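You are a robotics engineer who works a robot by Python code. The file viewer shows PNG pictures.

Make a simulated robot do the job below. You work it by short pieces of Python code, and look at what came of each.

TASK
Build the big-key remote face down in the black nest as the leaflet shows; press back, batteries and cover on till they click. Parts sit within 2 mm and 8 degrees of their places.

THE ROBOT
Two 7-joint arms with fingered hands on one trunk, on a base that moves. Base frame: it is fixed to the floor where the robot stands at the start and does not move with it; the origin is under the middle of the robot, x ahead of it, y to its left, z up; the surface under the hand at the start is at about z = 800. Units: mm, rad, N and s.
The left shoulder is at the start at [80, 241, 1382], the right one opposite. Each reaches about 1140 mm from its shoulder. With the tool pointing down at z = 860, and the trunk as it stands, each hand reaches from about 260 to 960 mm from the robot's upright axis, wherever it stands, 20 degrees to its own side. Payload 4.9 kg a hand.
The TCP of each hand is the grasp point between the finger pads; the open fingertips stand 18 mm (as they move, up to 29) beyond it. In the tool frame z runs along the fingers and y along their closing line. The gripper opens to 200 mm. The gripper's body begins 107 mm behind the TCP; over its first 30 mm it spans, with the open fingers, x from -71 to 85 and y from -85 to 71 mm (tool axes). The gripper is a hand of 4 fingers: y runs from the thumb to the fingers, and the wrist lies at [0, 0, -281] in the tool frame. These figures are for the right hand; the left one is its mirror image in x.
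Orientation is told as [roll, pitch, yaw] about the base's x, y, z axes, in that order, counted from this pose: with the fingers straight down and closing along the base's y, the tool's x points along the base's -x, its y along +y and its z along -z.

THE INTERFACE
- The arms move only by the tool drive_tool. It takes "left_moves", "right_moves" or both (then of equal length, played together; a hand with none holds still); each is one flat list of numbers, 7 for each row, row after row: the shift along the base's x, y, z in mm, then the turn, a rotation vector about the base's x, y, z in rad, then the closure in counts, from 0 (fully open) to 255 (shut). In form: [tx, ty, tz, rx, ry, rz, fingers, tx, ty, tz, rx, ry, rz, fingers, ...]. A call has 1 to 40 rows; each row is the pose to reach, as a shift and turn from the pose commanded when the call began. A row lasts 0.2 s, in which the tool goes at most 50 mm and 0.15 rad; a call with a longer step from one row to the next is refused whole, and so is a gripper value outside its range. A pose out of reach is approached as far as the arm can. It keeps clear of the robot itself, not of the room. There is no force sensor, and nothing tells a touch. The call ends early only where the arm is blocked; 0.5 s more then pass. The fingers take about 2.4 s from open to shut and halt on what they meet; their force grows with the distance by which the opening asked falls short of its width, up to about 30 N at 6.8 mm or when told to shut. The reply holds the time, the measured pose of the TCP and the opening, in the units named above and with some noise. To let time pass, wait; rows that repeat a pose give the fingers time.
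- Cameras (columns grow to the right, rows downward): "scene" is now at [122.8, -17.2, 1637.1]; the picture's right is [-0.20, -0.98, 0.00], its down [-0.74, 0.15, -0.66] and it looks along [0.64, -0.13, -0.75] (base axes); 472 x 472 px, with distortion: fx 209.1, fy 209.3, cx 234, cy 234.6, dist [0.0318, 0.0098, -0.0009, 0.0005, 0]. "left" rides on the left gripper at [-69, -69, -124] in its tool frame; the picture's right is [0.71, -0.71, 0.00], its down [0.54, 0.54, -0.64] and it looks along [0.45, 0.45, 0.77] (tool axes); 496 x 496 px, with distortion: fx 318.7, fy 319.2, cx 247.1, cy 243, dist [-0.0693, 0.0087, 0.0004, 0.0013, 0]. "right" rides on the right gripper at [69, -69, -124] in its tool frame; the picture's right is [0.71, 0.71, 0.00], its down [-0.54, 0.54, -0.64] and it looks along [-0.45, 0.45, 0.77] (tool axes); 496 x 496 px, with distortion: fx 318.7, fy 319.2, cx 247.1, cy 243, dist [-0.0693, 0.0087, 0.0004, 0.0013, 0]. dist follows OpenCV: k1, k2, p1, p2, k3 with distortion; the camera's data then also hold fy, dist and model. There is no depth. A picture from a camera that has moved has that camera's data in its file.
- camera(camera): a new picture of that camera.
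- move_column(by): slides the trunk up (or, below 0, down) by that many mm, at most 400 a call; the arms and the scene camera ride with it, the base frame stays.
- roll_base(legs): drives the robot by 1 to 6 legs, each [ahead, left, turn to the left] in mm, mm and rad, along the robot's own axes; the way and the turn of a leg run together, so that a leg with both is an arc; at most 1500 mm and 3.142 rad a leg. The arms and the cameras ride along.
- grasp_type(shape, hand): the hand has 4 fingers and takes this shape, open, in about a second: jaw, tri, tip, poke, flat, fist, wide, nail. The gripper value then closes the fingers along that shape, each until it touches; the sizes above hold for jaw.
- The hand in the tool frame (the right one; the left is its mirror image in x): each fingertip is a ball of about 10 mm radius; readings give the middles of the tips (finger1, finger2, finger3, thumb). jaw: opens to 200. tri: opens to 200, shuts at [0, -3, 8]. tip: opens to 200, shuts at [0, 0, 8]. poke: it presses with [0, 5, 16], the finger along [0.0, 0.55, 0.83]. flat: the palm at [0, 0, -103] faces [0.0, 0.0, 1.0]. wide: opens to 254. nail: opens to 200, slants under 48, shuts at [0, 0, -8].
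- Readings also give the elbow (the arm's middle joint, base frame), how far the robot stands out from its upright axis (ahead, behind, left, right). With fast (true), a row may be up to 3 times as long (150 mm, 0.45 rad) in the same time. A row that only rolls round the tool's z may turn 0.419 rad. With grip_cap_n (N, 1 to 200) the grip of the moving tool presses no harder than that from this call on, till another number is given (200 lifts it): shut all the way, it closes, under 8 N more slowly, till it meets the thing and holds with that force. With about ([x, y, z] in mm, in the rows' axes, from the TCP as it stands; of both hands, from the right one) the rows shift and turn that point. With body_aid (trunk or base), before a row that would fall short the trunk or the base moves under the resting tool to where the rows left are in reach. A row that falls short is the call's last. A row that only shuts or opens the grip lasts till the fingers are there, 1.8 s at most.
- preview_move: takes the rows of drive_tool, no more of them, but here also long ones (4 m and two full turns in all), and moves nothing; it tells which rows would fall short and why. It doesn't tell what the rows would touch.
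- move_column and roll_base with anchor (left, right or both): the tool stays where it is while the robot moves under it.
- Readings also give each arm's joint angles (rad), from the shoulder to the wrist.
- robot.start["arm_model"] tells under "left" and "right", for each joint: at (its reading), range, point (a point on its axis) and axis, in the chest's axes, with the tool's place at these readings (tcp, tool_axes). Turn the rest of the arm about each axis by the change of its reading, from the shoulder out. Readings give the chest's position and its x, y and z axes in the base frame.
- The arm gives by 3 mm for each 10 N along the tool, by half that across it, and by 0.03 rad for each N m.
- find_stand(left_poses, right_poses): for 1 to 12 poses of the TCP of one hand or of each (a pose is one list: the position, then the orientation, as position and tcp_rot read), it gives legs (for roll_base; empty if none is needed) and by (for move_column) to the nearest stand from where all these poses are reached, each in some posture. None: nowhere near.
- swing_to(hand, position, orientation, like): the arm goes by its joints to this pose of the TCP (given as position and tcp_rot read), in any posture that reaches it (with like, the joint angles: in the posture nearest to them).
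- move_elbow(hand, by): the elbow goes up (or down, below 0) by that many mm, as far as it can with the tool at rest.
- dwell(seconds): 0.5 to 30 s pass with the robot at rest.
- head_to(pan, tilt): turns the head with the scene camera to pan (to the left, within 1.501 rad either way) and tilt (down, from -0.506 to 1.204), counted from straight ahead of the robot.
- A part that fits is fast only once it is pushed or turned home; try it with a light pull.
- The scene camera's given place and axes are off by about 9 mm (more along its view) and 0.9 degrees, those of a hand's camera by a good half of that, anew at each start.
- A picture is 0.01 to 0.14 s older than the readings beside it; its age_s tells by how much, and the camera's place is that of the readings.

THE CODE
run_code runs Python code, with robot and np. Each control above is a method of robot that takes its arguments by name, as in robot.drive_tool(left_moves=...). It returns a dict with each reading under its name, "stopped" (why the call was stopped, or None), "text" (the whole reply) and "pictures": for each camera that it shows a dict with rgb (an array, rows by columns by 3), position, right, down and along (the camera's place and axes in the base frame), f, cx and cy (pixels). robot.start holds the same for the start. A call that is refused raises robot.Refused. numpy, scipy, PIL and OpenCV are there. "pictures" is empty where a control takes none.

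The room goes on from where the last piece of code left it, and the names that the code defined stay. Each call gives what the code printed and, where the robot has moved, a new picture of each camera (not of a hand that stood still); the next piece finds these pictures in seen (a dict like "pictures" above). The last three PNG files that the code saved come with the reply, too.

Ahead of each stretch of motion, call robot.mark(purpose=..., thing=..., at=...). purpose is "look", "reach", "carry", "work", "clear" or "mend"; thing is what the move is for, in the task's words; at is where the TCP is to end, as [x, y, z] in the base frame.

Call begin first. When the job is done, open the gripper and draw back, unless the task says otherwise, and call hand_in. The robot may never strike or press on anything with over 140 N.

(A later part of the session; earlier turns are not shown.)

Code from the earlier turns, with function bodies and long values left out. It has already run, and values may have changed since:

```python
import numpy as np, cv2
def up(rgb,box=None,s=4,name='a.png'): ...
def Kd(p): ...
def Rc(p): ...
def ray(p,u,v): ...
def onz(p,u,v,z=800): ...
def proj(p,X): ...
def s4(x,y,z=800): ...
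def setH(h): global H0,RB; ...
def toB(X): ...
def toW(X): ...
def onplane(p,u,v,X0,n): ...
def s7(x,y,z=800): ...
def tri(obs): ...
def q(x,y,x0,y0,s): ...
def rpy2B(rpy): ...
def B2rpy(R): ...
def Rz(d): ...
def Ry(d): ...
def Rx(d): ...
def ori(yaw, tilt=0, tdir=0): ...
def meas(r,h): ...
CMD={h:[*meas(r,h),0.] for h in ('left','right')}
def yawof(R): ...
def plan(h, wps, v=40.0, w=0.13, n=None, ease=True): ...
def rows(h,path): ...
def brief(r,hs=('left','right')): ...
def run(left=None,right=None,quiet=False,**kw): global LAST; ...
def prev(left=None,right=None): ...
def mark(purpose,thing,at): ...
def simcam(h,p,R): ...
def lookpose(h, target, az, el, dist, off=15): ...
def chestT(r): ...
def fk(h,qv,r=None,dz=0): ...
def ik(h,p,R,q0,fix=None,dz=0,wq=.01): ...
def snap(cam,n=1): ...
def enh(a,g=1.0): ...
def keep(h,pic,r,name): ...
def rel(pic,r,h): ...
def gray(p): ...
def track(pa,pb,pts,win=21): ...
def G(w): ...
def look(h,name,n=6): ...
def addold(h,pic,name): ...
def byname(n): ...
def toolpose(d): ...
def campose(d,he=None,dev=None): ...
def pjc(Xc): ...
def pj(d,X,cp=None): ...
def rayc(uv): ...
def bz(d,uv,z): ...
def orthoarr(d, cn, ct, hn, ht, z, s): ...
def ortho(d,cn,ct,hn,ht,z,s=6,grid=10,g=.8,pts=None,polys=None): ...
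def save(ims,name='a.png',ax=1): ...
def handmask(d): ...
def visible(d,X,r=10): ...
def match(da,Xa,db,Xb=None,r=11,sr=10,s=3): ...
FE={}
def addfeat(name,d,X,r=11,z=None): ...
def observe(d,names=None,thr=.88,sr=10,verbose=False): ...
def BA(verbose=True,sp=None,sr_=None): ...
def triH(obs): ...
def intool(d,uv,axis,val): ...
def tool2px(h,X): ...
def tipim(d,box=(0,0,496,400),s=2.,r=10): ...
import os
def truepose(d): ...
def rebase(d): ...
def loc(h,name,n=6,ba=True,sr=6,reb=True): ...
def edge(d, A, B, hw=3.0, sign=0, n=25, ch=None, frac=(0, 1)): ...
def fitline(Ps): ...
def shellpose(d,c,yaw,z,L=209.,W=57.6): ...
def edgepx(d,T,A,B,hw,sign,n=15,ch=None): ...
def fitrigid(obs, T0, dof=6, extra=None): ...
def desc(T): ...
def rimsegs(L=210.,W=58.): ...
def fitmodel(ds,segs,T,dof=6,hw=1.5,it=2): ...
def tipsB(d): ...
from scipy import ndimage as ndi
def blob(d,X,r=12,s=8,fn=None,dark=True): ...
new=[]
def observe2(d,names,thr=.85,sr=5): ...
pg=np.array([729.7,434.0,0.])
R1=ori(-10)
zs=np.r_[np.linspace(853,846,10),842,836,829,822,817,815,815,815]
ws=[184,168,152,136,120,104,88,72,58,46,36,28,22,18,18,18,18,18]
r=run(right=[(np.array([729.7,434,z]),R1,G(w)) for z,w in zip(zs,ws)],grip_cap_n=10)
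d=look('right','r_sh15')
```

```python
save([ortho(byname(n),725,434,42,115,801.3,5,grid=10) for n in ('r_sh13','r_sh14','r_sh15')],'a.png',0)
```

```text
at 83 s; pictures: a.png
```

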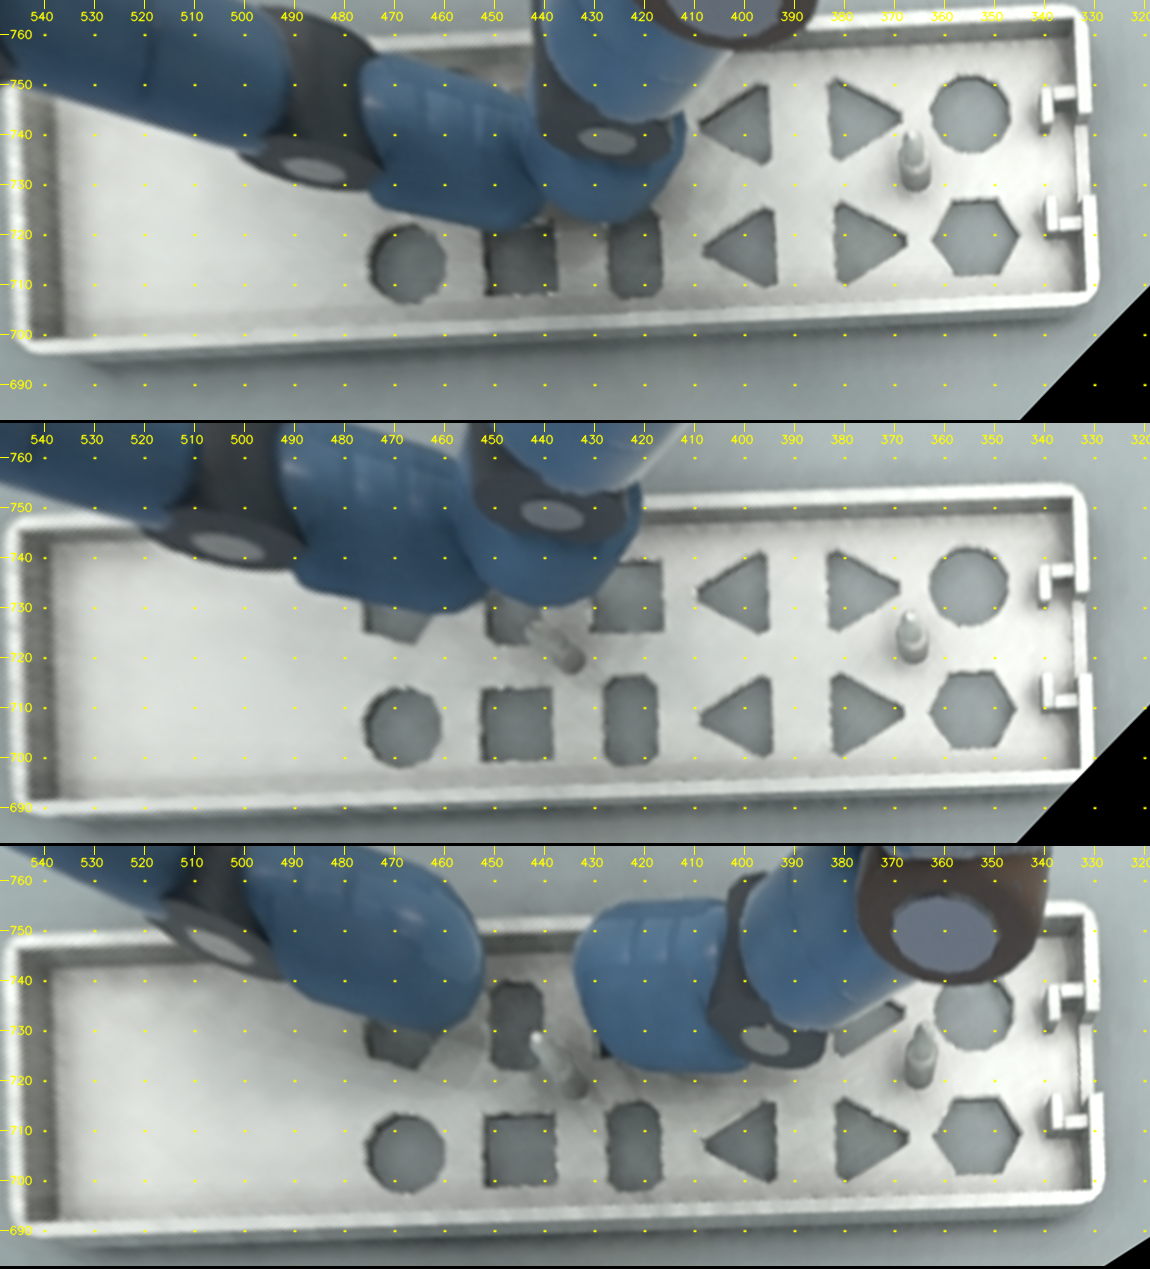

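```python
for k in new: FE[k]['off']=True;FE[k]['obs'].pop('r_sh13',None);FE[k]['obs'].pop('r_sh14',None)
rebase(d);R1=ori(-6)
r=run(right=[(np.array([n,434,z]),ori(y),G(18)) for n,z,y in ((726,815,-9),(721,812.5,-7),(719.6,808.5,-6),(719.6,805,-6),(719.6,803.5,-6),(719.6,803.5,-6))]);print(r['right_fingertips'])
d=look('right','r_sh16');print(toolpose(d)[0]);print(tipsB(d))
save(ortho(d,725,434,42,115,801.3,7,grid=10),'a.png',0)
```

```text
rebase right [729.6  433.74 815.78] shift [-0.1  -0.26  0.78] [-0.02  0.22  0.06]
right pos [718.8  434.42 804.9 ] err [-0.8   0.42  1.4 ] rerr [ 0.16 -0.13  0.06] yaw -5.9 w 18.2 q [ 1.66  1.54 -2.28  2.02  1.18 -0.95 -0.97] elb [ 410.  311. 1336.]
t 85.1 stopped None {"right joints allow a turn about the tool's z of": [4.014, -2.094]}
[[146.3, 0.2, -13.2], [0.7, 19.3, -8.2], [-146.6, 0.2, -13.2], [-0.3, -19.1, -7.5]]
[719.07 435.66 804.12]
[[573.57 451.08 817.05]
 [720.38 454.89 812.4 ]
 [864.86 420.5  817.59]
 [717.36 416.6  811.54]]
at 85 s; pictures: scene, right, a.png
```

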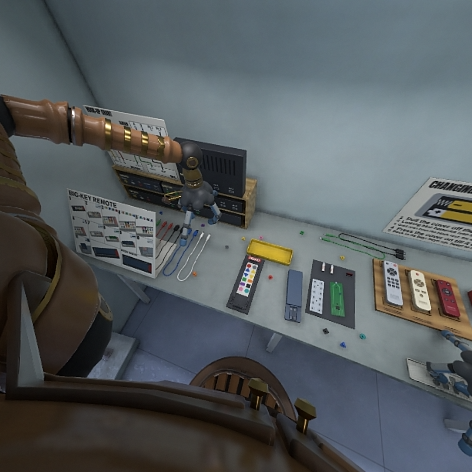

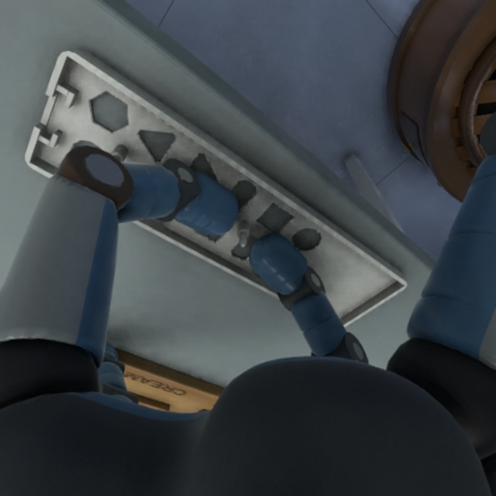

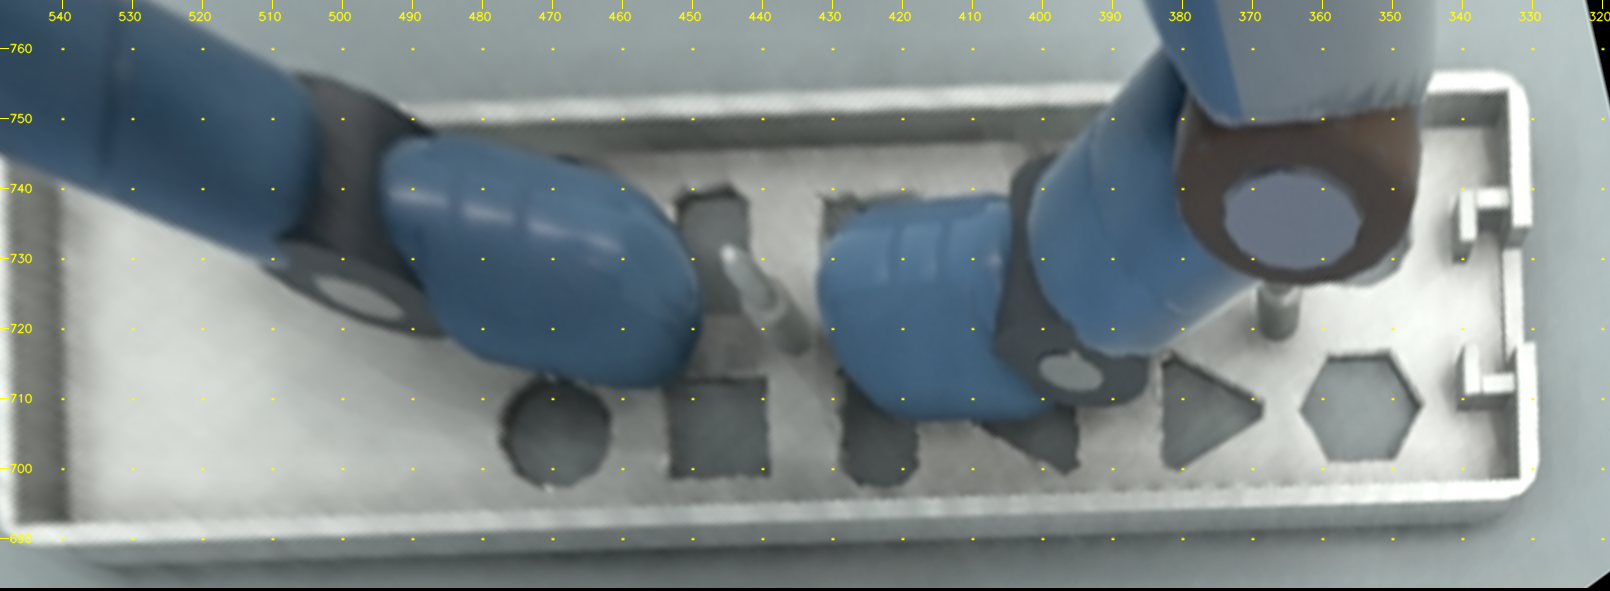

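```python
pg=np.array([719.6,434,0.])
r=run(right=[(pg+[0,0,z],R1,G(w)) for z,w in ((802.7,18),(802.7,0),(802.7,0),(802.7,0))],grip_cap_n=5);print(r['right_fingertips'])
d=look('right','r_sh17');print(toolpose(d)[0]);print(tipsB(d))
save(ortho(d,725,434,42,115,801.3,7,grid=10),'a.png',0)
```

```text
right pos [718.78 434.14 804.4 ] err [-0.82  0.14  1.7 ] rerr [ 0.16 -0.13  0.06] yaw -5.9 w 0.9 q [ 1.66  1.54 -2.28  2.02  1.18 -0.95 -0.97] elb [ 410.  311. 1336.]
t 86.6 stopped None {"right joints allow a turn about the tool's z of": [4.014, -2.094]}
[[137.9, 0.3, -7.3], [-0.2, 9.7, -9.1], [-138.2, 0.0, -7.0], [0.1, -9.1, -9.2]]
[719.13 434.55 803.04]
[[581.99 449.25 809.93]
 [720.31 444.15 812.18]
 [856.55 420.06 810.46]
 [718.05 425.48 812.21]]
at 87 s; pictures: scene, right, a.png
```

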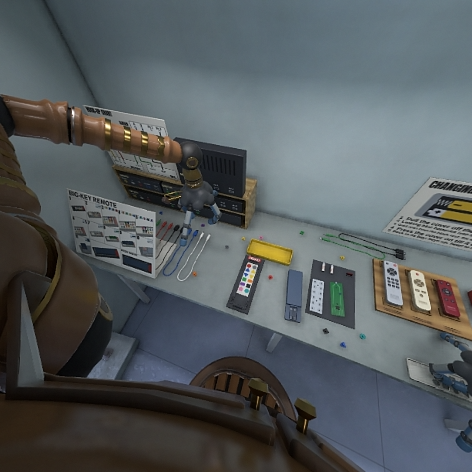

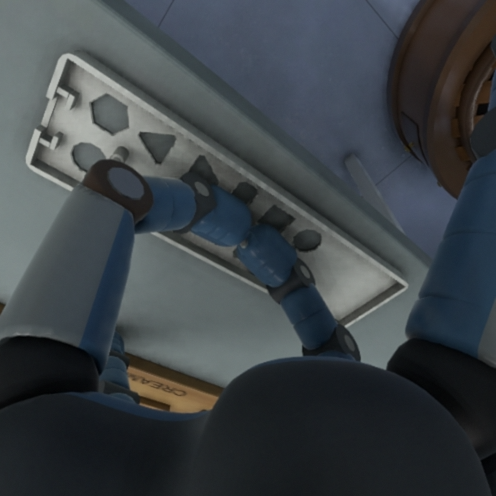

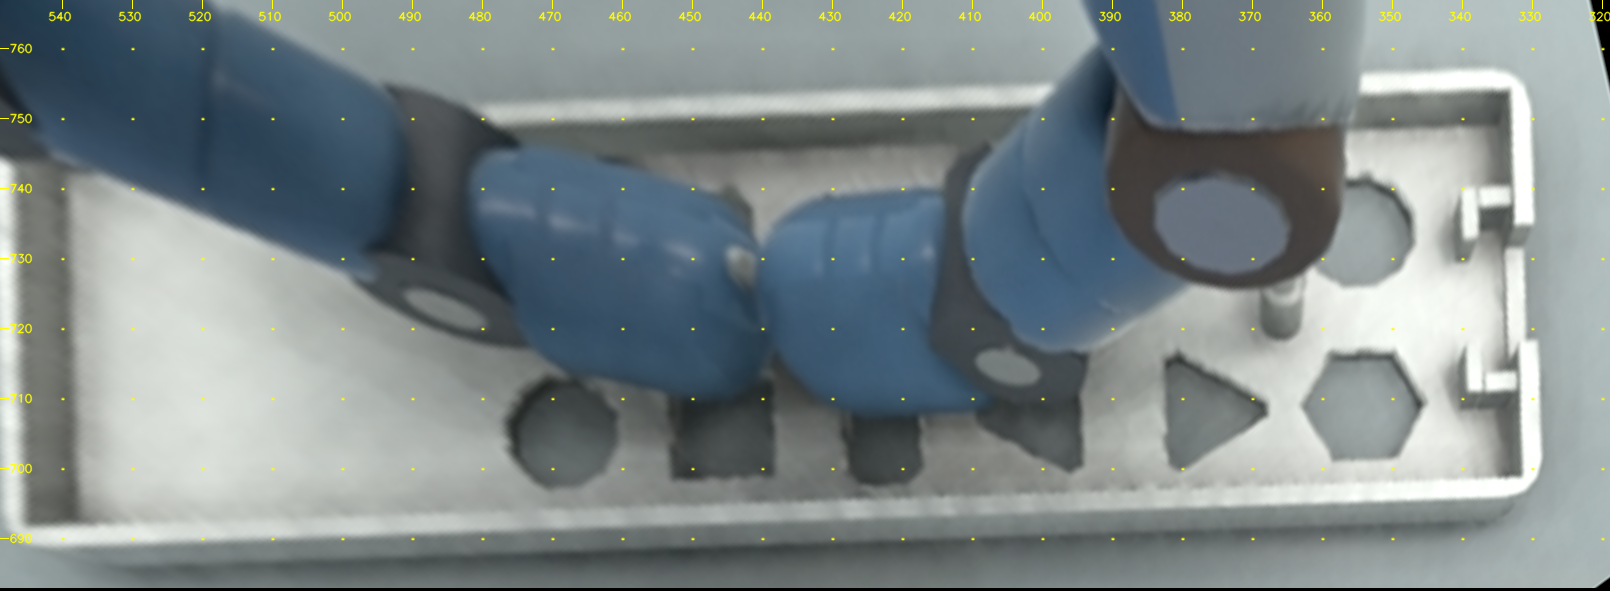

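```python
mark('carry','front shell',[813,1116,816])
r=run(right=[(pg+[0,0,z],R1,G(0)) for z in (807,814,821,824)]);print(r['right_fingertips'])
d=look('right','r_sh18');print(toolpose(d)[0]);print(tipsB(d))
save([tipim(byname('r_sh17'),(20,0,420,360),2.2),tipim(d,(20,0,420,360),2.2)],'a.png');os.remove('t.png')
```

```text
right pos [720.63 433.48 824.7 ] err [ 1.03 -0.52  0.7 ] rerr [ 0.16 -0.13  0.06] yaw -5.9 w 0.8 q [ 1.67  1.57 -2.26  2.05  1.21 -0.97 -0.97] elb [ 403.  312. 1348.]
t 87.9 stopped None {"right joints allow a turn about the tool's z of": [4.014, -2.094]}
[[120.9, 0.3, 3.3], [-0.4, 8.5, -8.5], [-122.2, 0.0, 3.1], [0.1, -9.1, -9.2]]
[720.24 434.74 823.06]
[[600.03 447.64 819.48]
 [721.5  443.14 831.58]
 [841.78 422.01 820.25]
 [719.16 425.69 832.25]]
at 88 s; pictures: scene, right, a.png
```

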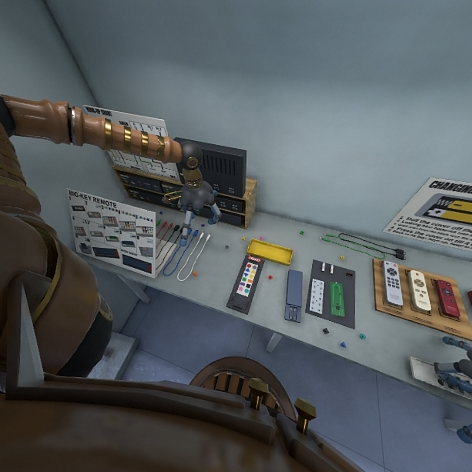

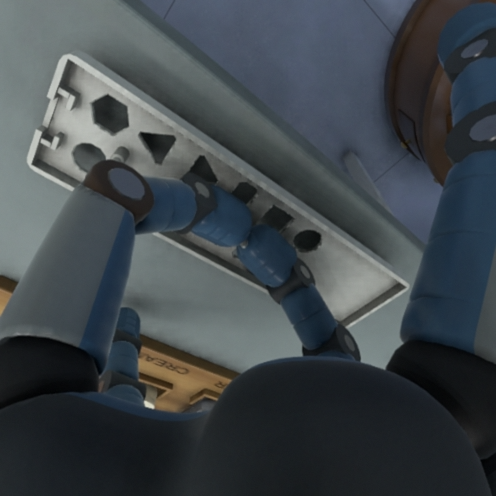

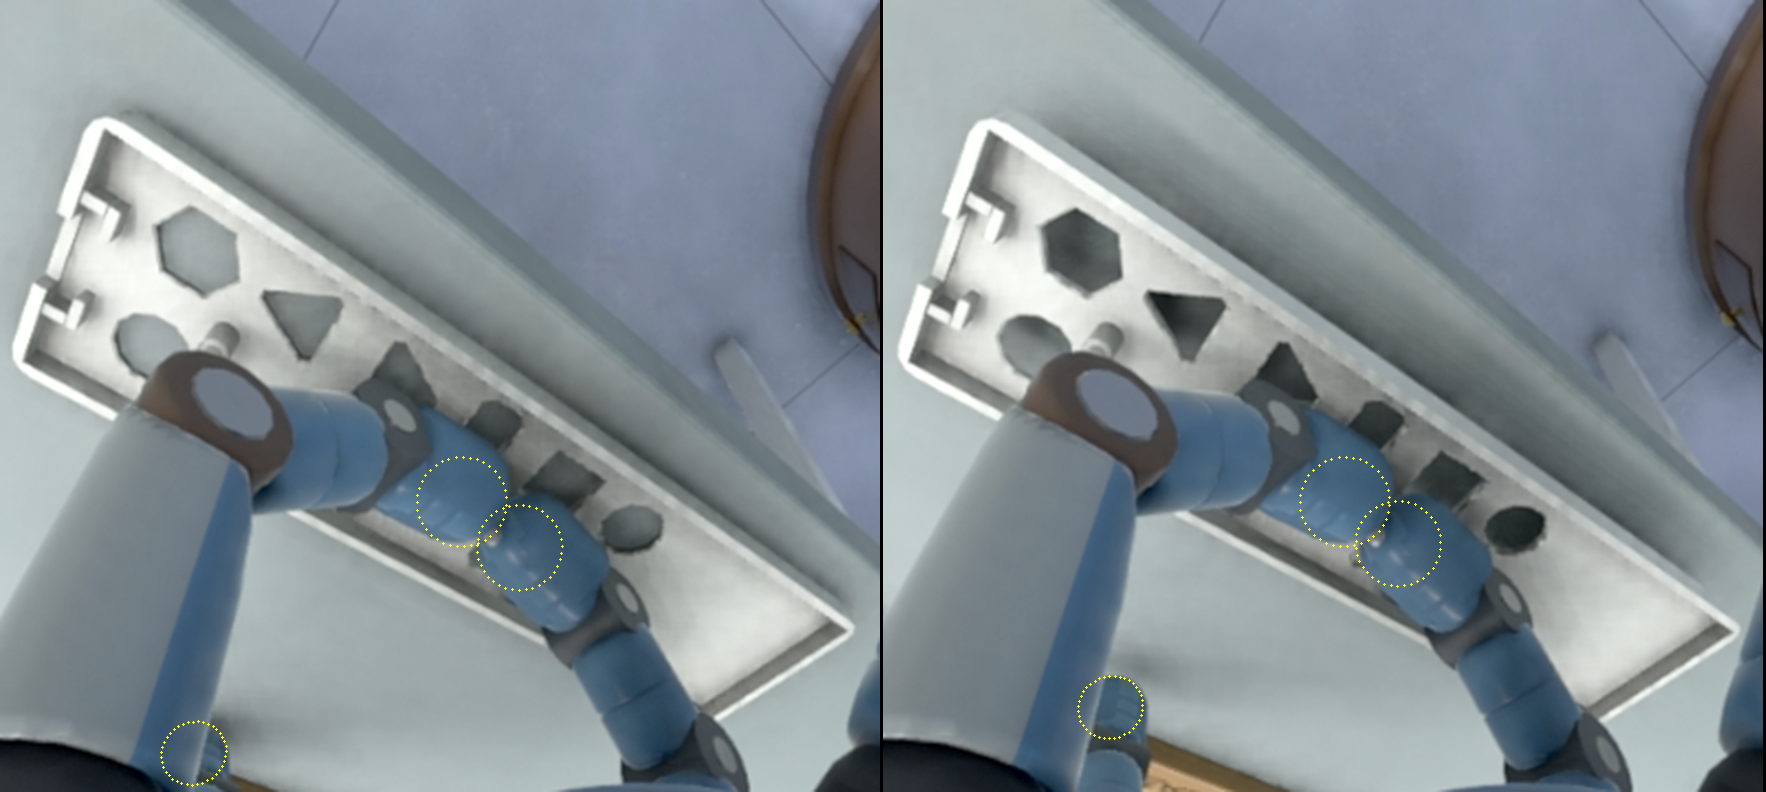

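```python
pl=plan('right',[((735,480,862),ori(0),G(0)),((800,900,885),ori(60),G(0)),((813,1116,880),ori(82),G(0))],v=36,w=.09)
print(len(pl));prev(right=pl)
r=run(right=pl);print(r['right_fingertips'])
d=look('right','r_n1');dl=look('left','l_n1')
up(enh(d['rgb'],.6),(0,0,496,400),3,'a.png')
```

```text
22
right every row is in reach
right fingertips at the last pose, as now bent (base frame): [[1250.0, 254.0, 877.0], [1333.0, 342.0, 890.0], [1430.0, 417.0, 878.0], [1346.0, 328.0, 890.0]]
right pos [ 812.55 1115.81  880.3 ] err [-0.45 -0.19  0.3 ] rerr [ 0.45 -0.06  0.13] yaw 82.1 w 0.8 q [ 0.19  1.38 -1.91  1.9   1.26 -1.31 -1.22] elb [ 851.  717. 1279.]
t 93.5 stopped None {"right joints allow a turn about the tool's z of": [4.712, -1.745]}
[[120.9, 0.3, 3.3], [-0.4, 8.5, -8.5], [-122.2, 0.0, 3.1], [0.1, -9.1, -9.2]]
at 94 s; pictures: scene, right, a.png
```

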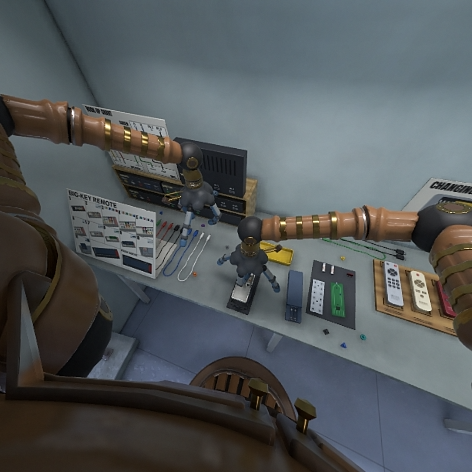

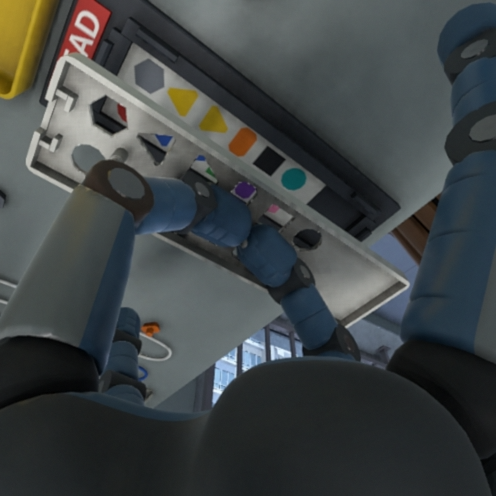

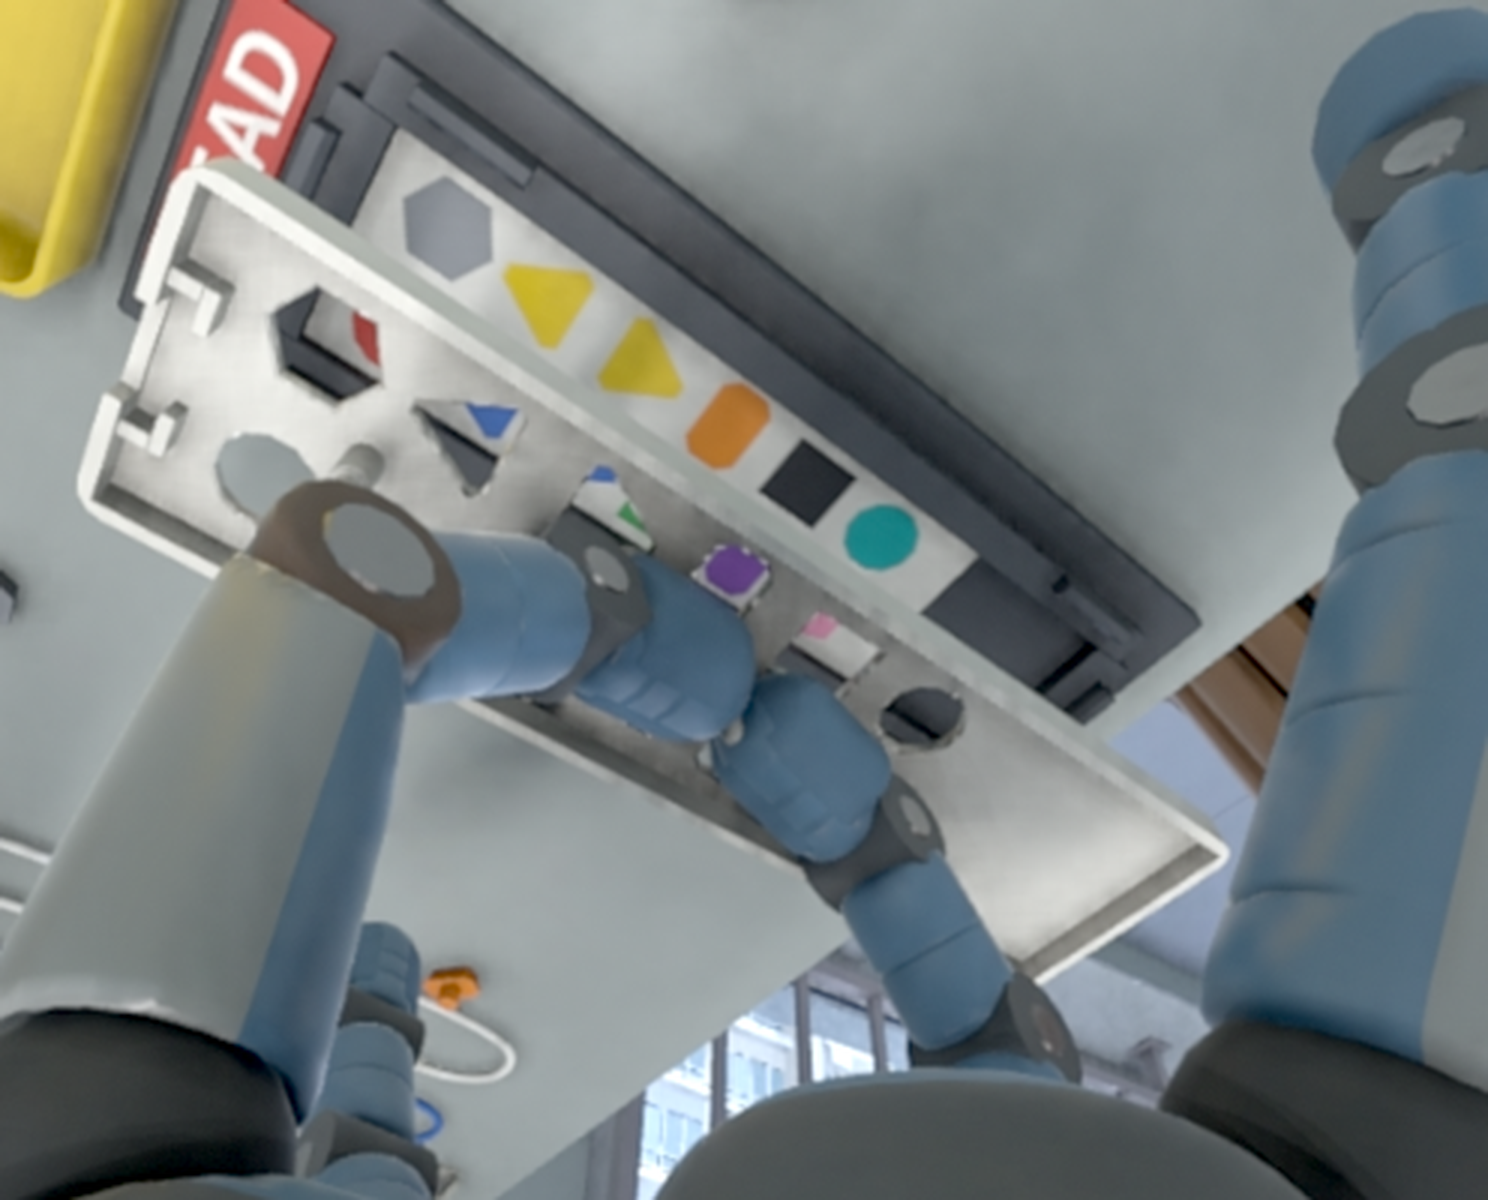

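```python
def inframe(d,T):
    # a copy of the picture whose camera pose is told in the frame T
    c,R=campose(d);e=dict(d);e['fixed']=(T[0].T@(c-T[1]),T[0].T@R);return e
_campose=campose if '_campose' not in globals() else _campose
def campose(d,he=None,dev=None): return d['fixed'] if 'fixed' in d else _campose(d,he,dev)
print(observe2(d,['pr%d1'%i for i in range(6)],.85,6));BA(3)
print({k:FE[k]['X'] for k in FE if k.startswith('pr')})
T0=(Rz(-87.35),np.array([729.7,434.0,801.3]))
save([ortho(inframe(byname(n),T0),0,0,110,36,z,6.5,grid=10) for n,z in (('r_sh10',0),('r_sh12',0),('r_sh10',6.5),('r_sh12',6.5))],'a.png')
save(ortho(d,820,1112,130,50,808,5.5),'b.png')
```

```text
6
cost 54 n 205 med px 0.07
left [ 2.46  2.84 -0.08  0.05 -0.47  0.14] +- [1.4  1.64 1.4  0.18 0.18 0.11]
right [  3.87  -1.28 -10.12  -0.03   0.16  -0.16] +- [0.54 0.58 0.62 0.09 0.08 0.08]
r_sh11 13 0.09 [ 0.23 -0.27 -0.01 -0.    0.01  0.02] [ 0.48 -1.09  0.9  -0.02 -0.01  0.  ]
r_sh12 8 0.08 [-0.12  0.17  0.13 -0.    0.    0.01] [-1.29  1.14  1.34  0.06  0.   -0.01]
r_n1 6 0.07 [-0.26 -0.19  0.12 -0.    0.01 -0.  ] [-0.78 -1.22  0.74 -0.13  0.08  0.07]
{'pr00': array([ 890.5, 1126. ,  806. ]), 'pr01': array([ 893.78, 1104.85,  808.86]), 'pr10': array([ 870.82, 1129.31,  809.08]), 'pr11': array([ 870.69, 1104.71,  808.7 ]), 'pr20': array([ 847.69, 1129.46,  809.1 ]), 'pr21': array([ 847.68, 1104.15,  808.78]), 'pr30': array([ 824.49, 1129.58,  809.02]), 'pr31': array([ 824.28, 1104.3 ,  808.84]), 'pr40': array([ 801.42, 1129.74,  809.49]), 'pr41': array([ 800.82, 1104.19,  808.07]), 'pr50': array([ 779.03, 1129.97,  810.38]), 'pr51': array([ 778.39, 1104.38,  808.22])}
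at 94 s; pictures: a.png, b.png
```

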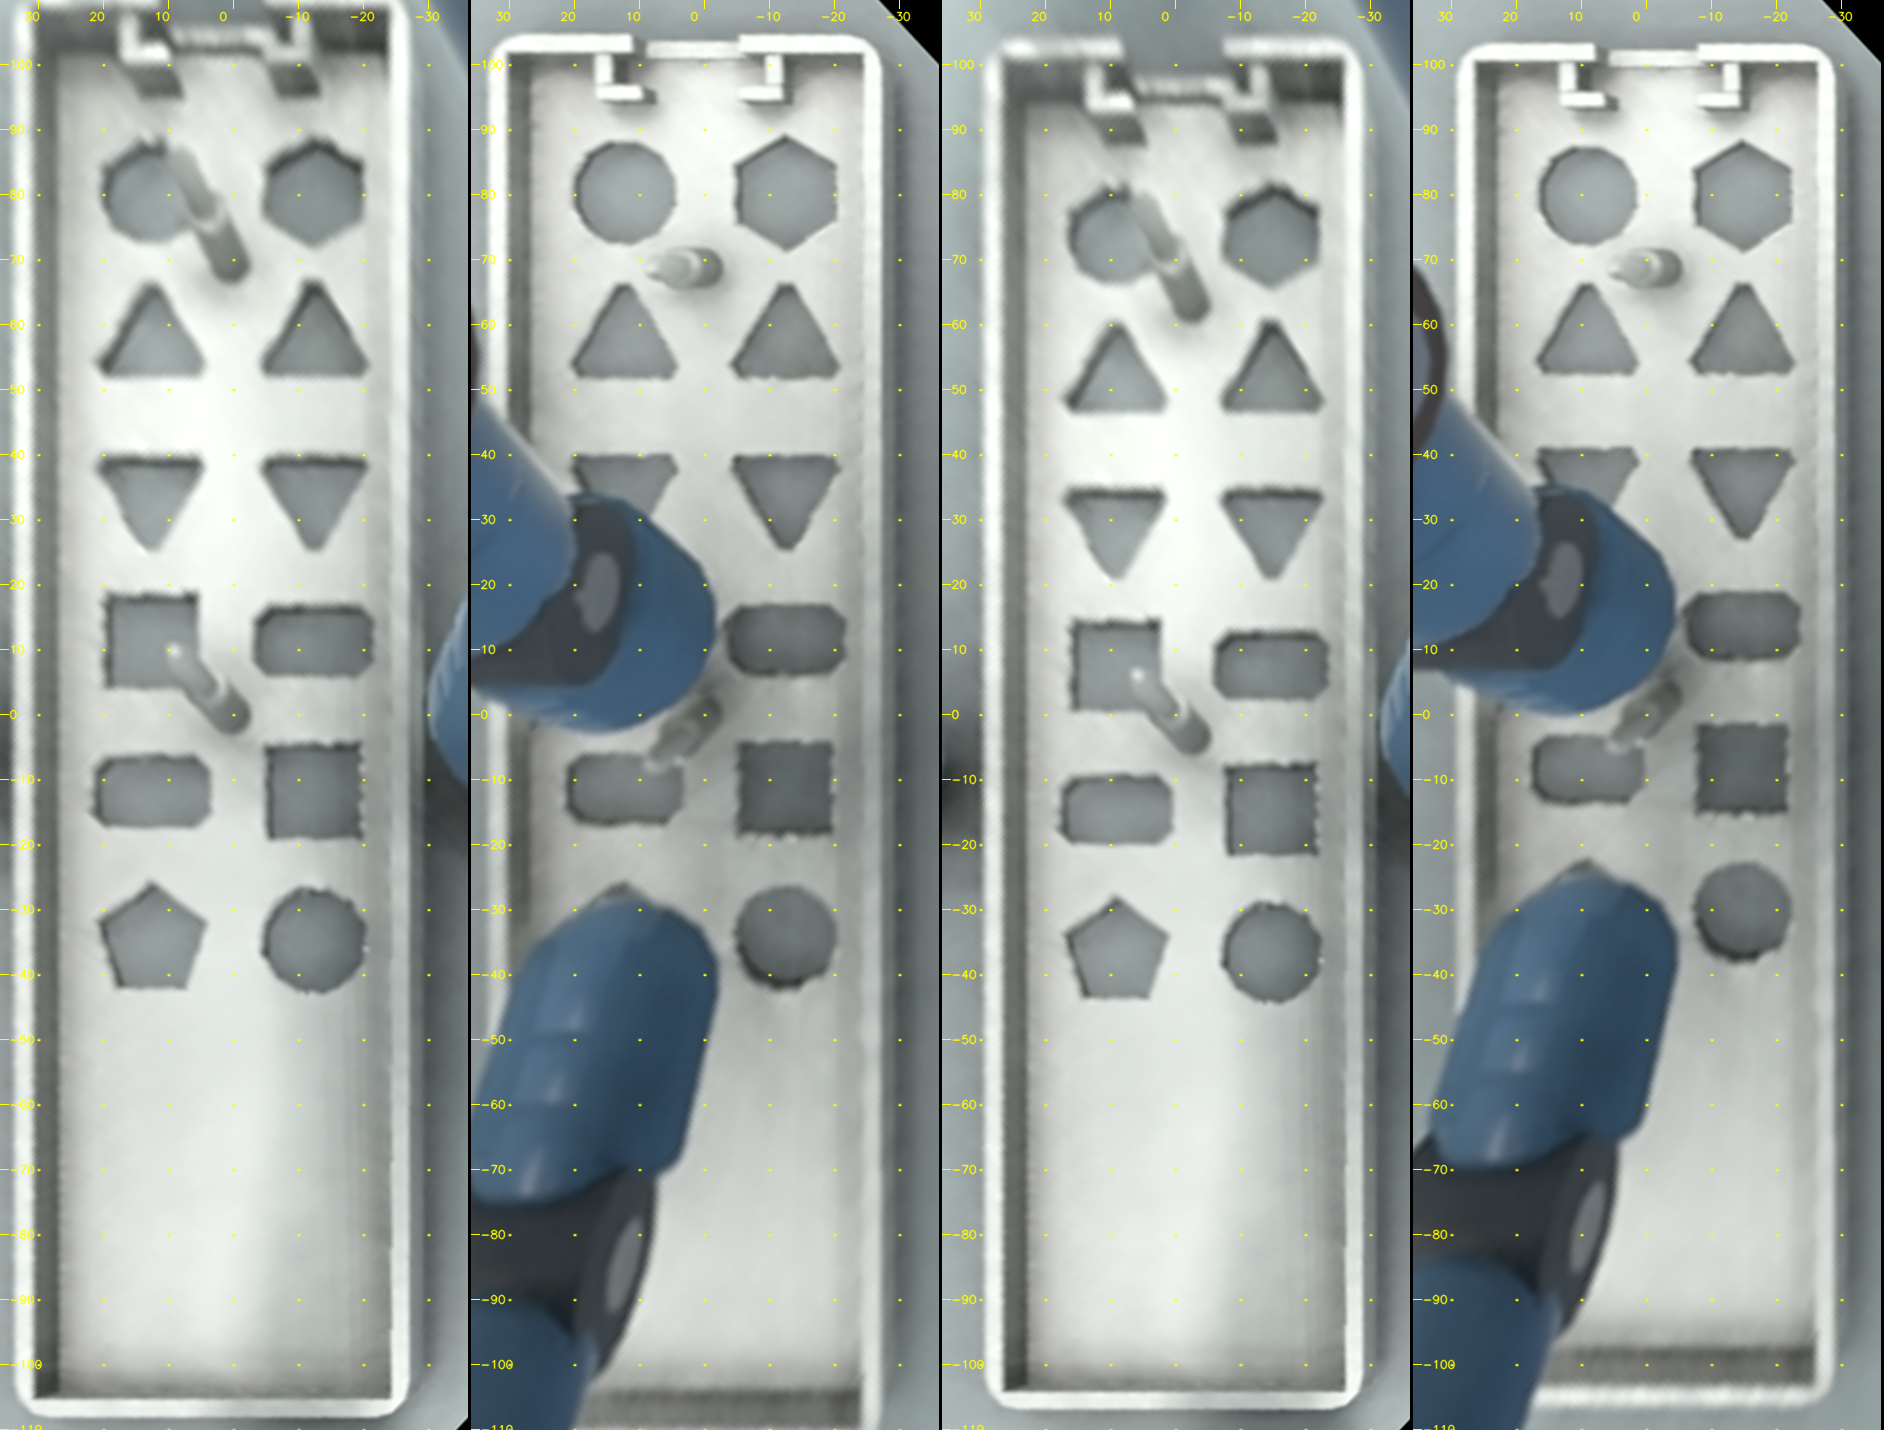

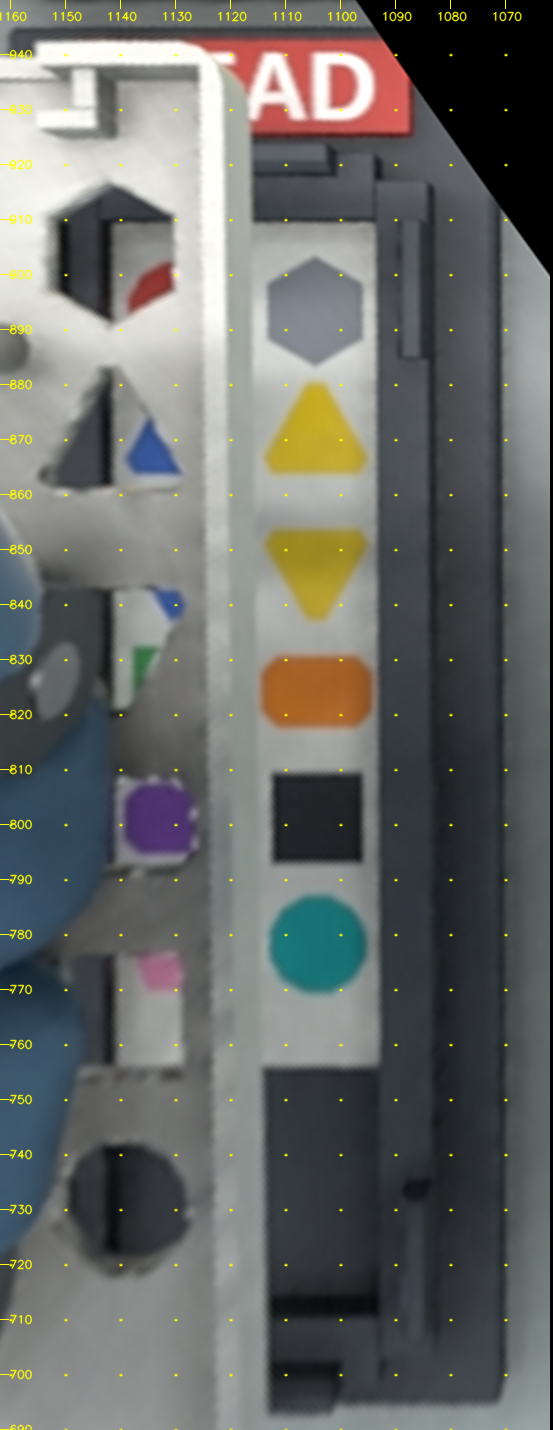

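```python
ROWS=[80.5,57.5,34.5,11.5,-11.5,-34.5]
def mul(A,B): return A[0]@B[0],A[0]@B[1]+A[1]
def inv(A): return A[0].T,-A[0].T@A[1]
def tp(d): p,R=truepose(d);return R,p
ZR=6.7
SEG=[((-95,-27,ZR),(-40,-27,ZR),-1),((-30,-27,ZR),(30,-27,ZR),-1),((40,-27,ZR),(95,-27,ZR),-1),((-95,-29,ZR),(-40,-29,ZR),1),((-30,-29,ZR),(30,-29,ZR),1),((40,-29,ZR),(95,-29,ZR),1),
     ((103.5,-24,ZR),(103.5,-11,ZR),1),((103.5,11,ZR),(103.5,24,ZR),1),((101.5,-24,ZR),(101.5,-16,ZR),-1),((101.5,16,ZR),(101.5,24,ZR),-1),
     ((-106.5,-23,ZR),(-106.5,15,ZR),-1),((-104.5,-23,ZR),(-104.5,15,ZR),1),((80,29,ZR),(98,29,ZR),-1),((80,27,ZR),(98,27,ZR),1),((-15,29,ZR),(15,29,ZR),-1),((-15,27,ZR),(15,27,ZR),1)]
a=byname('r_sh17')
Ta,e=fitmodel([a],SEG,(Rz(-88.2),np.array([719.1,434.8,801.3])),6,1.,3);print(desc(Ta),e)
Th=mul(inv(tp(a)),Ta);print('in hand',Th[1])
Ts,e=fitmodel([d],SEG,mul(tp(d),Th),6,1.,3);print(desc(mul(tp(d),Th)),'\n',desc(Ts),e)
def colblob(d,X,r=11,s=8):
    im,XX=orthoarr(d,X[0],X[1],r,r,X[2],s);n=im.shape[0];yy,xx=np.mgrid[:n,:n];rr=np.hypot(yy-n/2,xx-n/2)/s
    fg=np.median(im[rr<3],0);ring=im[(rr>r-1.5)&(rr<r)];bg=np.median(ring[ring.mean(1)>np.percentile(ring.mean(1),50)],0)
    a=(im-bg)@(fg-bg)/((fg-bg)@(fg-bg));m=ndi.binary_opening((a>.5)&(rr<r),iterations=3);lab,_=ndi.label(m);m=lab==lab[n//2,n//2]
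    return XX[m].mean(0),m.sum()/s/s
C=[]
for x in ROWS:
    X=np.array([812.9+x,1104.4,808.7]);X,ar=colblob(d,X,10.8);X,ar=colblob(d,X,10.8);C.append(X);print(X,round(ar))
C=np.array(C);print(np.polyfit(ROWS,C[:,0],1),np.polyfit(ROWS,C[:,1],1))
print(fitline(edge(d,[760,1093,812],[905,1093.5,812],1.5,1)) , fitline(edge(d,[700,1070.5,808.5],[900,1071,808.5],1.5,-1)))
save(ortho(inframe(d,Ts),0,0,110,36,ZR,6.5,grid=10,polys=[[[103.5,29],[103.5,-29],[-106.5,-29],[-106.5,29]]]),'a.png')
```

```text
pos [718.95 435.52 800.91] roll -0.49 pitch -0.46 yaw -88.36 0.51300055258367
in hand [0.28 0.95 2.14]
pos [ 812.1  1116.71  877.54] roll -0.10 pitch -0.76 yaw -0.30 
 pos [ 812.18 1116.87  877.41] roll -0.69 pitch -0.60 yaw 0.49 0.5524172903313307
[ 893.57 1104.46  808.7 ] 270
[ 870.28 1104.34  808.7 ] 199
[ 847.65 1104.16  808.7 ] 204
[ 824.41 1103.92  808.7 ] 250
[ 801.44 1103.93  808.7 ] 269
[ 778.62 1103.75  808.7 ] 251
[  1.   813.01] [   0.01 1103.95]
(array([ 834.34, 1092.16]), np.float64(0.2622011301136811), np.float64(0.031152581930123623)) (array([ 814.35, 1070.27]), np.float64(0.2689413982655312), np.float64(0.021924203471185132))
at 94 s; pictures: a.png
```

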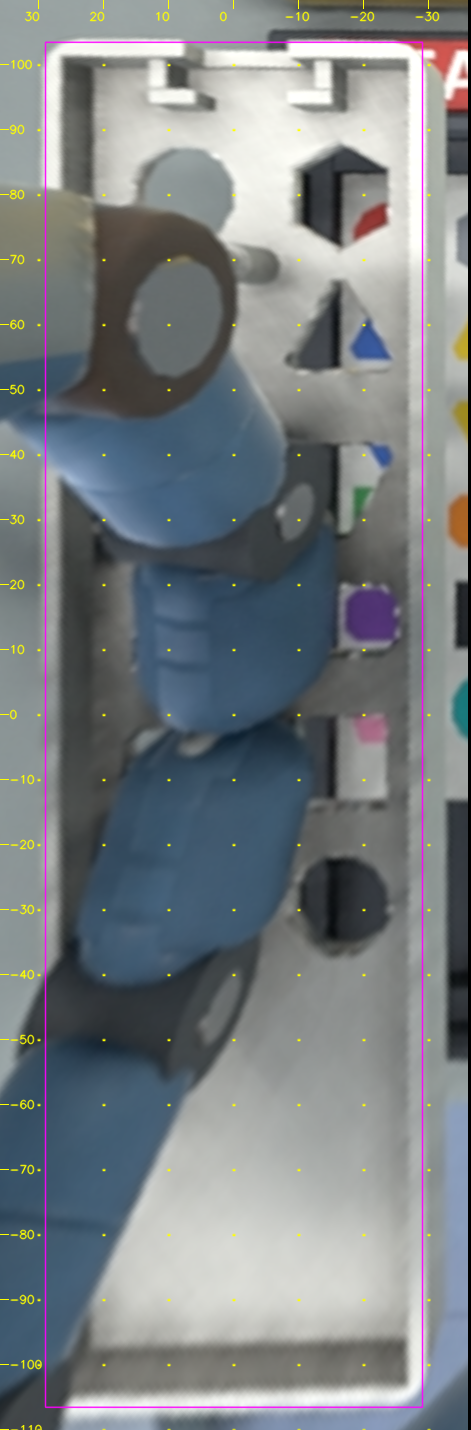

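```python
SEG2=[((A[0]+(-.4 if A[0]==101.5 else .4 if A[0]==-104.5 else 0),A[1]+(.4 if A[1]==-27 else -.4 if A[1]==27 else 0),A[2]),(B[0]+(-.4 if B[0]==101.5 else .4 if B[0]==-104.5 else 0),B[1]+(.4 if B[1]==-27 else -.4 if B[1]==27 else 0),B[2]),s) for A,B,s in SEG]
def learn(d,T,segs,hw=1.):
    out=[];e_=inframe(d,T)
    for sg in segs:
        A,B,s=sg[:3];Pp=edge(e_,A,B,hw,s,15,sg[3] if len(sg)>3 else None);c,ang,sd=fitline(Pp);e=np.array([np.cos(np.radians(ang)),np.sin(np.radians(ang))])
        f=lambda X:(*(c+e*((np.array(X[:2])-c)@e)),X[2]);out.append((f(A),f(B),*sg[2:]))
    return out
Ta,e=fitmodel([a],SEG2,(Rz(-88.2),np.array([719.1,434.8,801.3])),4,1.,3);print(desc(Ta),e)
M=learn(a,Ta,SEG2)
for m in M: print(np.array(m[0]),np.array(m[1]))
Th=mul(inv(tp(a)),Ta)
for nm in ('r_sh18','r_n1'):
    dd=byname(nm);Ts,e=fitmodel([dd],M,mul(tp(dd),Th),6,1.3,3);print(desc(mul(tp(dd),Th)),'\n',desc(Ts),e)
save([ortho(inframe(a,Ta),0,0,110,36,0,6.5,grid=10),ortho(inframe(d,Ts),0,0,110,36,0,6.5,grid=10)],'a.png')
```

```text
pos [719.09 435.05 800.75] roll 0.00 pitch 0.00 yaw -88.08 0.19380037245772327
[-95.   -26.48   6.7 ] [-40.   -26.48   6.7 ]
[-30.   -26.45   6.7 ] [ 30.   -26.55   6.7 ]
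[ 40.   -26.52   6.7 ] [ 95.   -26.56   6.7 ]
[-95.   -29.11   6.7 ] [-40.  -29.1   6.7]
[-30.   -29.12   6.7 ] [ 30.  -29.1   6.7]
[ 40.   -29.11   6.7 ] [ 95.   -29.15   6.7 ]
[103.5 -24.    6.7] [103.6 -11.    6.7]
[103.66  11.     6.7 ] [103.64  24.     6.7 ]
[100.89 -24.     6.7 ] [100.92 -16.     6.7 ]
[100.99  16.     6.7 ] [101.07  24.     6.7 ]
[-106.58  -23.      6.7 ] [-106.58   15.      6.7 ]
[-103.83  -23.      6.7 ] [-103.83   15.      6.7 ]
[80.   29.24  6.7 ] [98.   29.29  6.7 ]
[80.   26.55  6.7 ] [98.   26.57  6.7 ]
[-15.    29.19   6.7 ] [15.   29.25  6.7 ]
[-15.    26.48   6.7 ] [15.   26.53  6.7 ]
pos [720.19 435.24 820.76] roll -0.05 pitch -0.10 yaw -88.05 
 pos [720.19 435.4  820.71] roll -0.05 pitch 0.39 yaw -87.78 0.057764119237280975
pos [ 812.57 1116.84  877.38] roll 0.39 pitch -0.30 yaw -0.01 
 pos [ 812.71 1116.98  877.28] roll 0.66 pitch -0.07 yaw 0.74 0.060590317909271635
at 94 s; pictures: a.png
```

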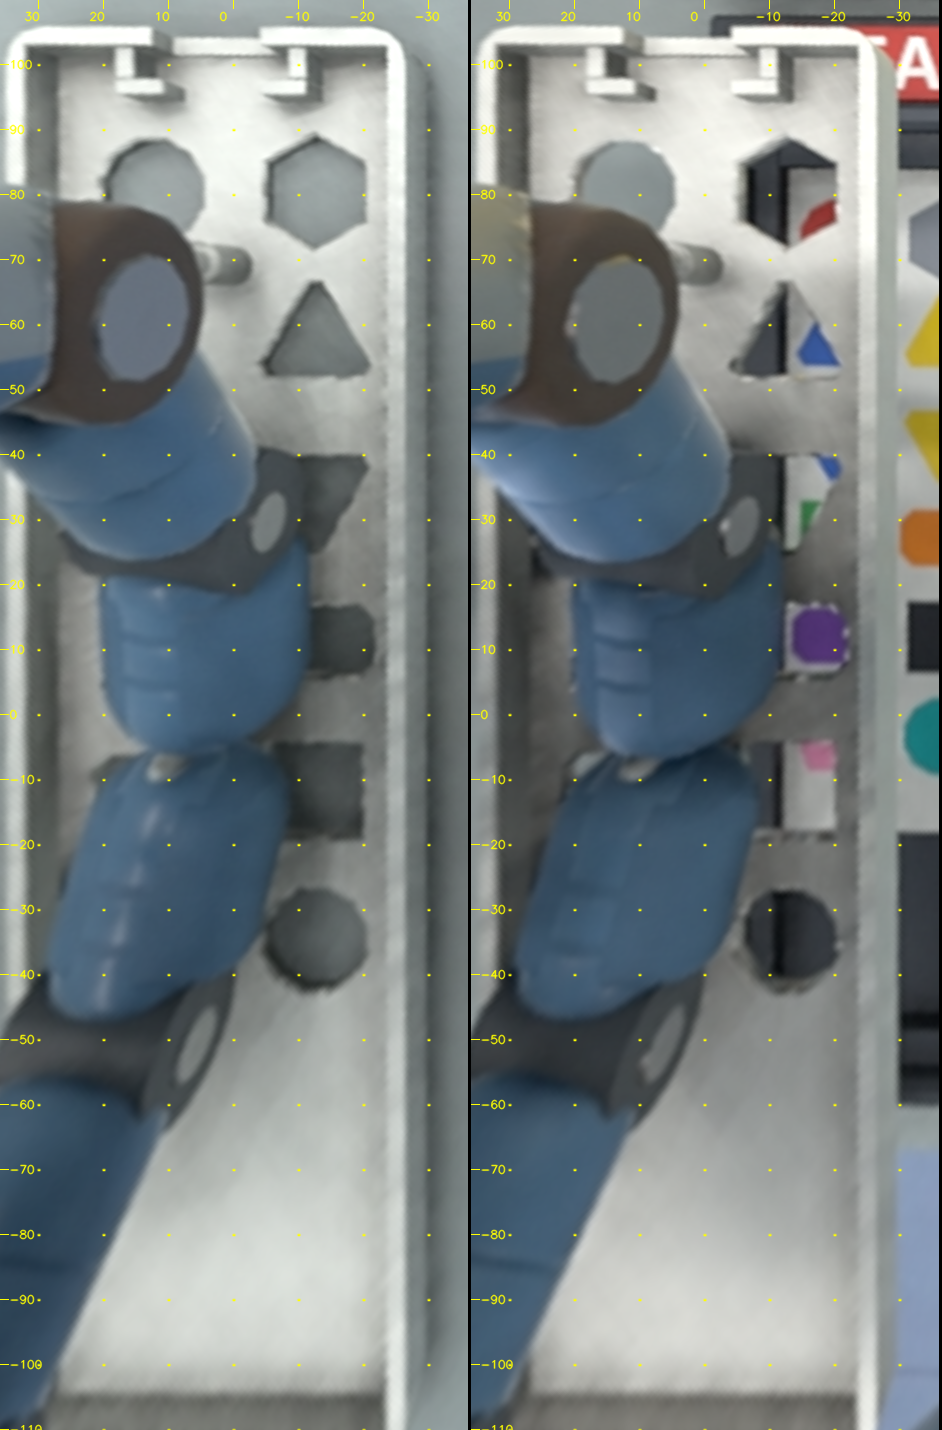

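```python
def carryto(h,Tobj,Tgoal):
    R,p=mul(Tgoal,mul(inv(Tobj),(CMD[h][1],CMD[h][0])));return p,R
NEST=(Rz(.3),np.array([813.0,1116.45,814.]))
def above(T,dz): return T[0],T[1]+[0,0,dz]
addfeat('nD',d,[934,1095,809.5],10,z=(809.5,1.5));addfeat('nC',d,[697,1073,808.5],8,z=(808.5,1.5))
rebase(d);pR=carryto('right',Ts,above(NEST,11))
pl=plan('right',[(*pR,G(0))],v=14);r=run(right=pl+pl[-1:]);print(r['right_fingertips'])
d=look('right','r_n2');dl=look('left','l_n2')
print(observe2(d,['nD','nC'],.8,4))
for k in ('nD','nC'):
    if d['name'] in FE[k]['obs']: print(k,bz(d,FE[k]['obs'][d['name']],FE[k]['X'][2])-FE[k]['X'])
Th=mul(inv(tp(byname('r_n1'))),Ts)
Ts,e=fitmodel([d],M,mul(tp(d),Th),6,1.,3);print(desc(mul(tp(d),Th)),'\n',desc(Ts),e)
print(fitline(edge(d,[700,1070,808.5],[900,1070.8,808.5],2.5,-1)))
up(enh(d['rgb'],.5),(0,0,450,360),3.4,'a.png')
```

```text
rebase right [ 813.07 1116.84  879.68] shift [ 0.07  0.84 -0.32] [ 0.58 -0.13  0.06]
right pos [ 812.77 1115.86  827.5 ] err [-0.59 -0.47  0.1 ] rerr [-0.27  0.12 -0.01] yaw 81.6 w 0.8 q [ 0.17  1.32 -1.97  1.83  1.21 -1.27 -1.23] elb [ 848.  728. 1250.]
t 95.4 stopped None {"right joints allow a turn about the tool's z of": [4.887, -1.745]}
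[[120.9, 0.3, 3.3], [-0.4, 8.5, -8.5], [-122.2, 0.0, 3.1], [0.1, -9.1, -9.2]]
0
pos [ 812.95 1116.99  825.72] roll -0.18 pitch 0.24 yaw 0.22 
 pos [ 812.97 1117.    825.73] roll -0.09 pitch 0.23 yaw 0.22 0.06717940207321184
(array([ 807.57, 1071.02]), np.float64(0.16742266581737356), np.float64(0.024815895699943028))
at 95 s; pictures: scene, right, a.png
```

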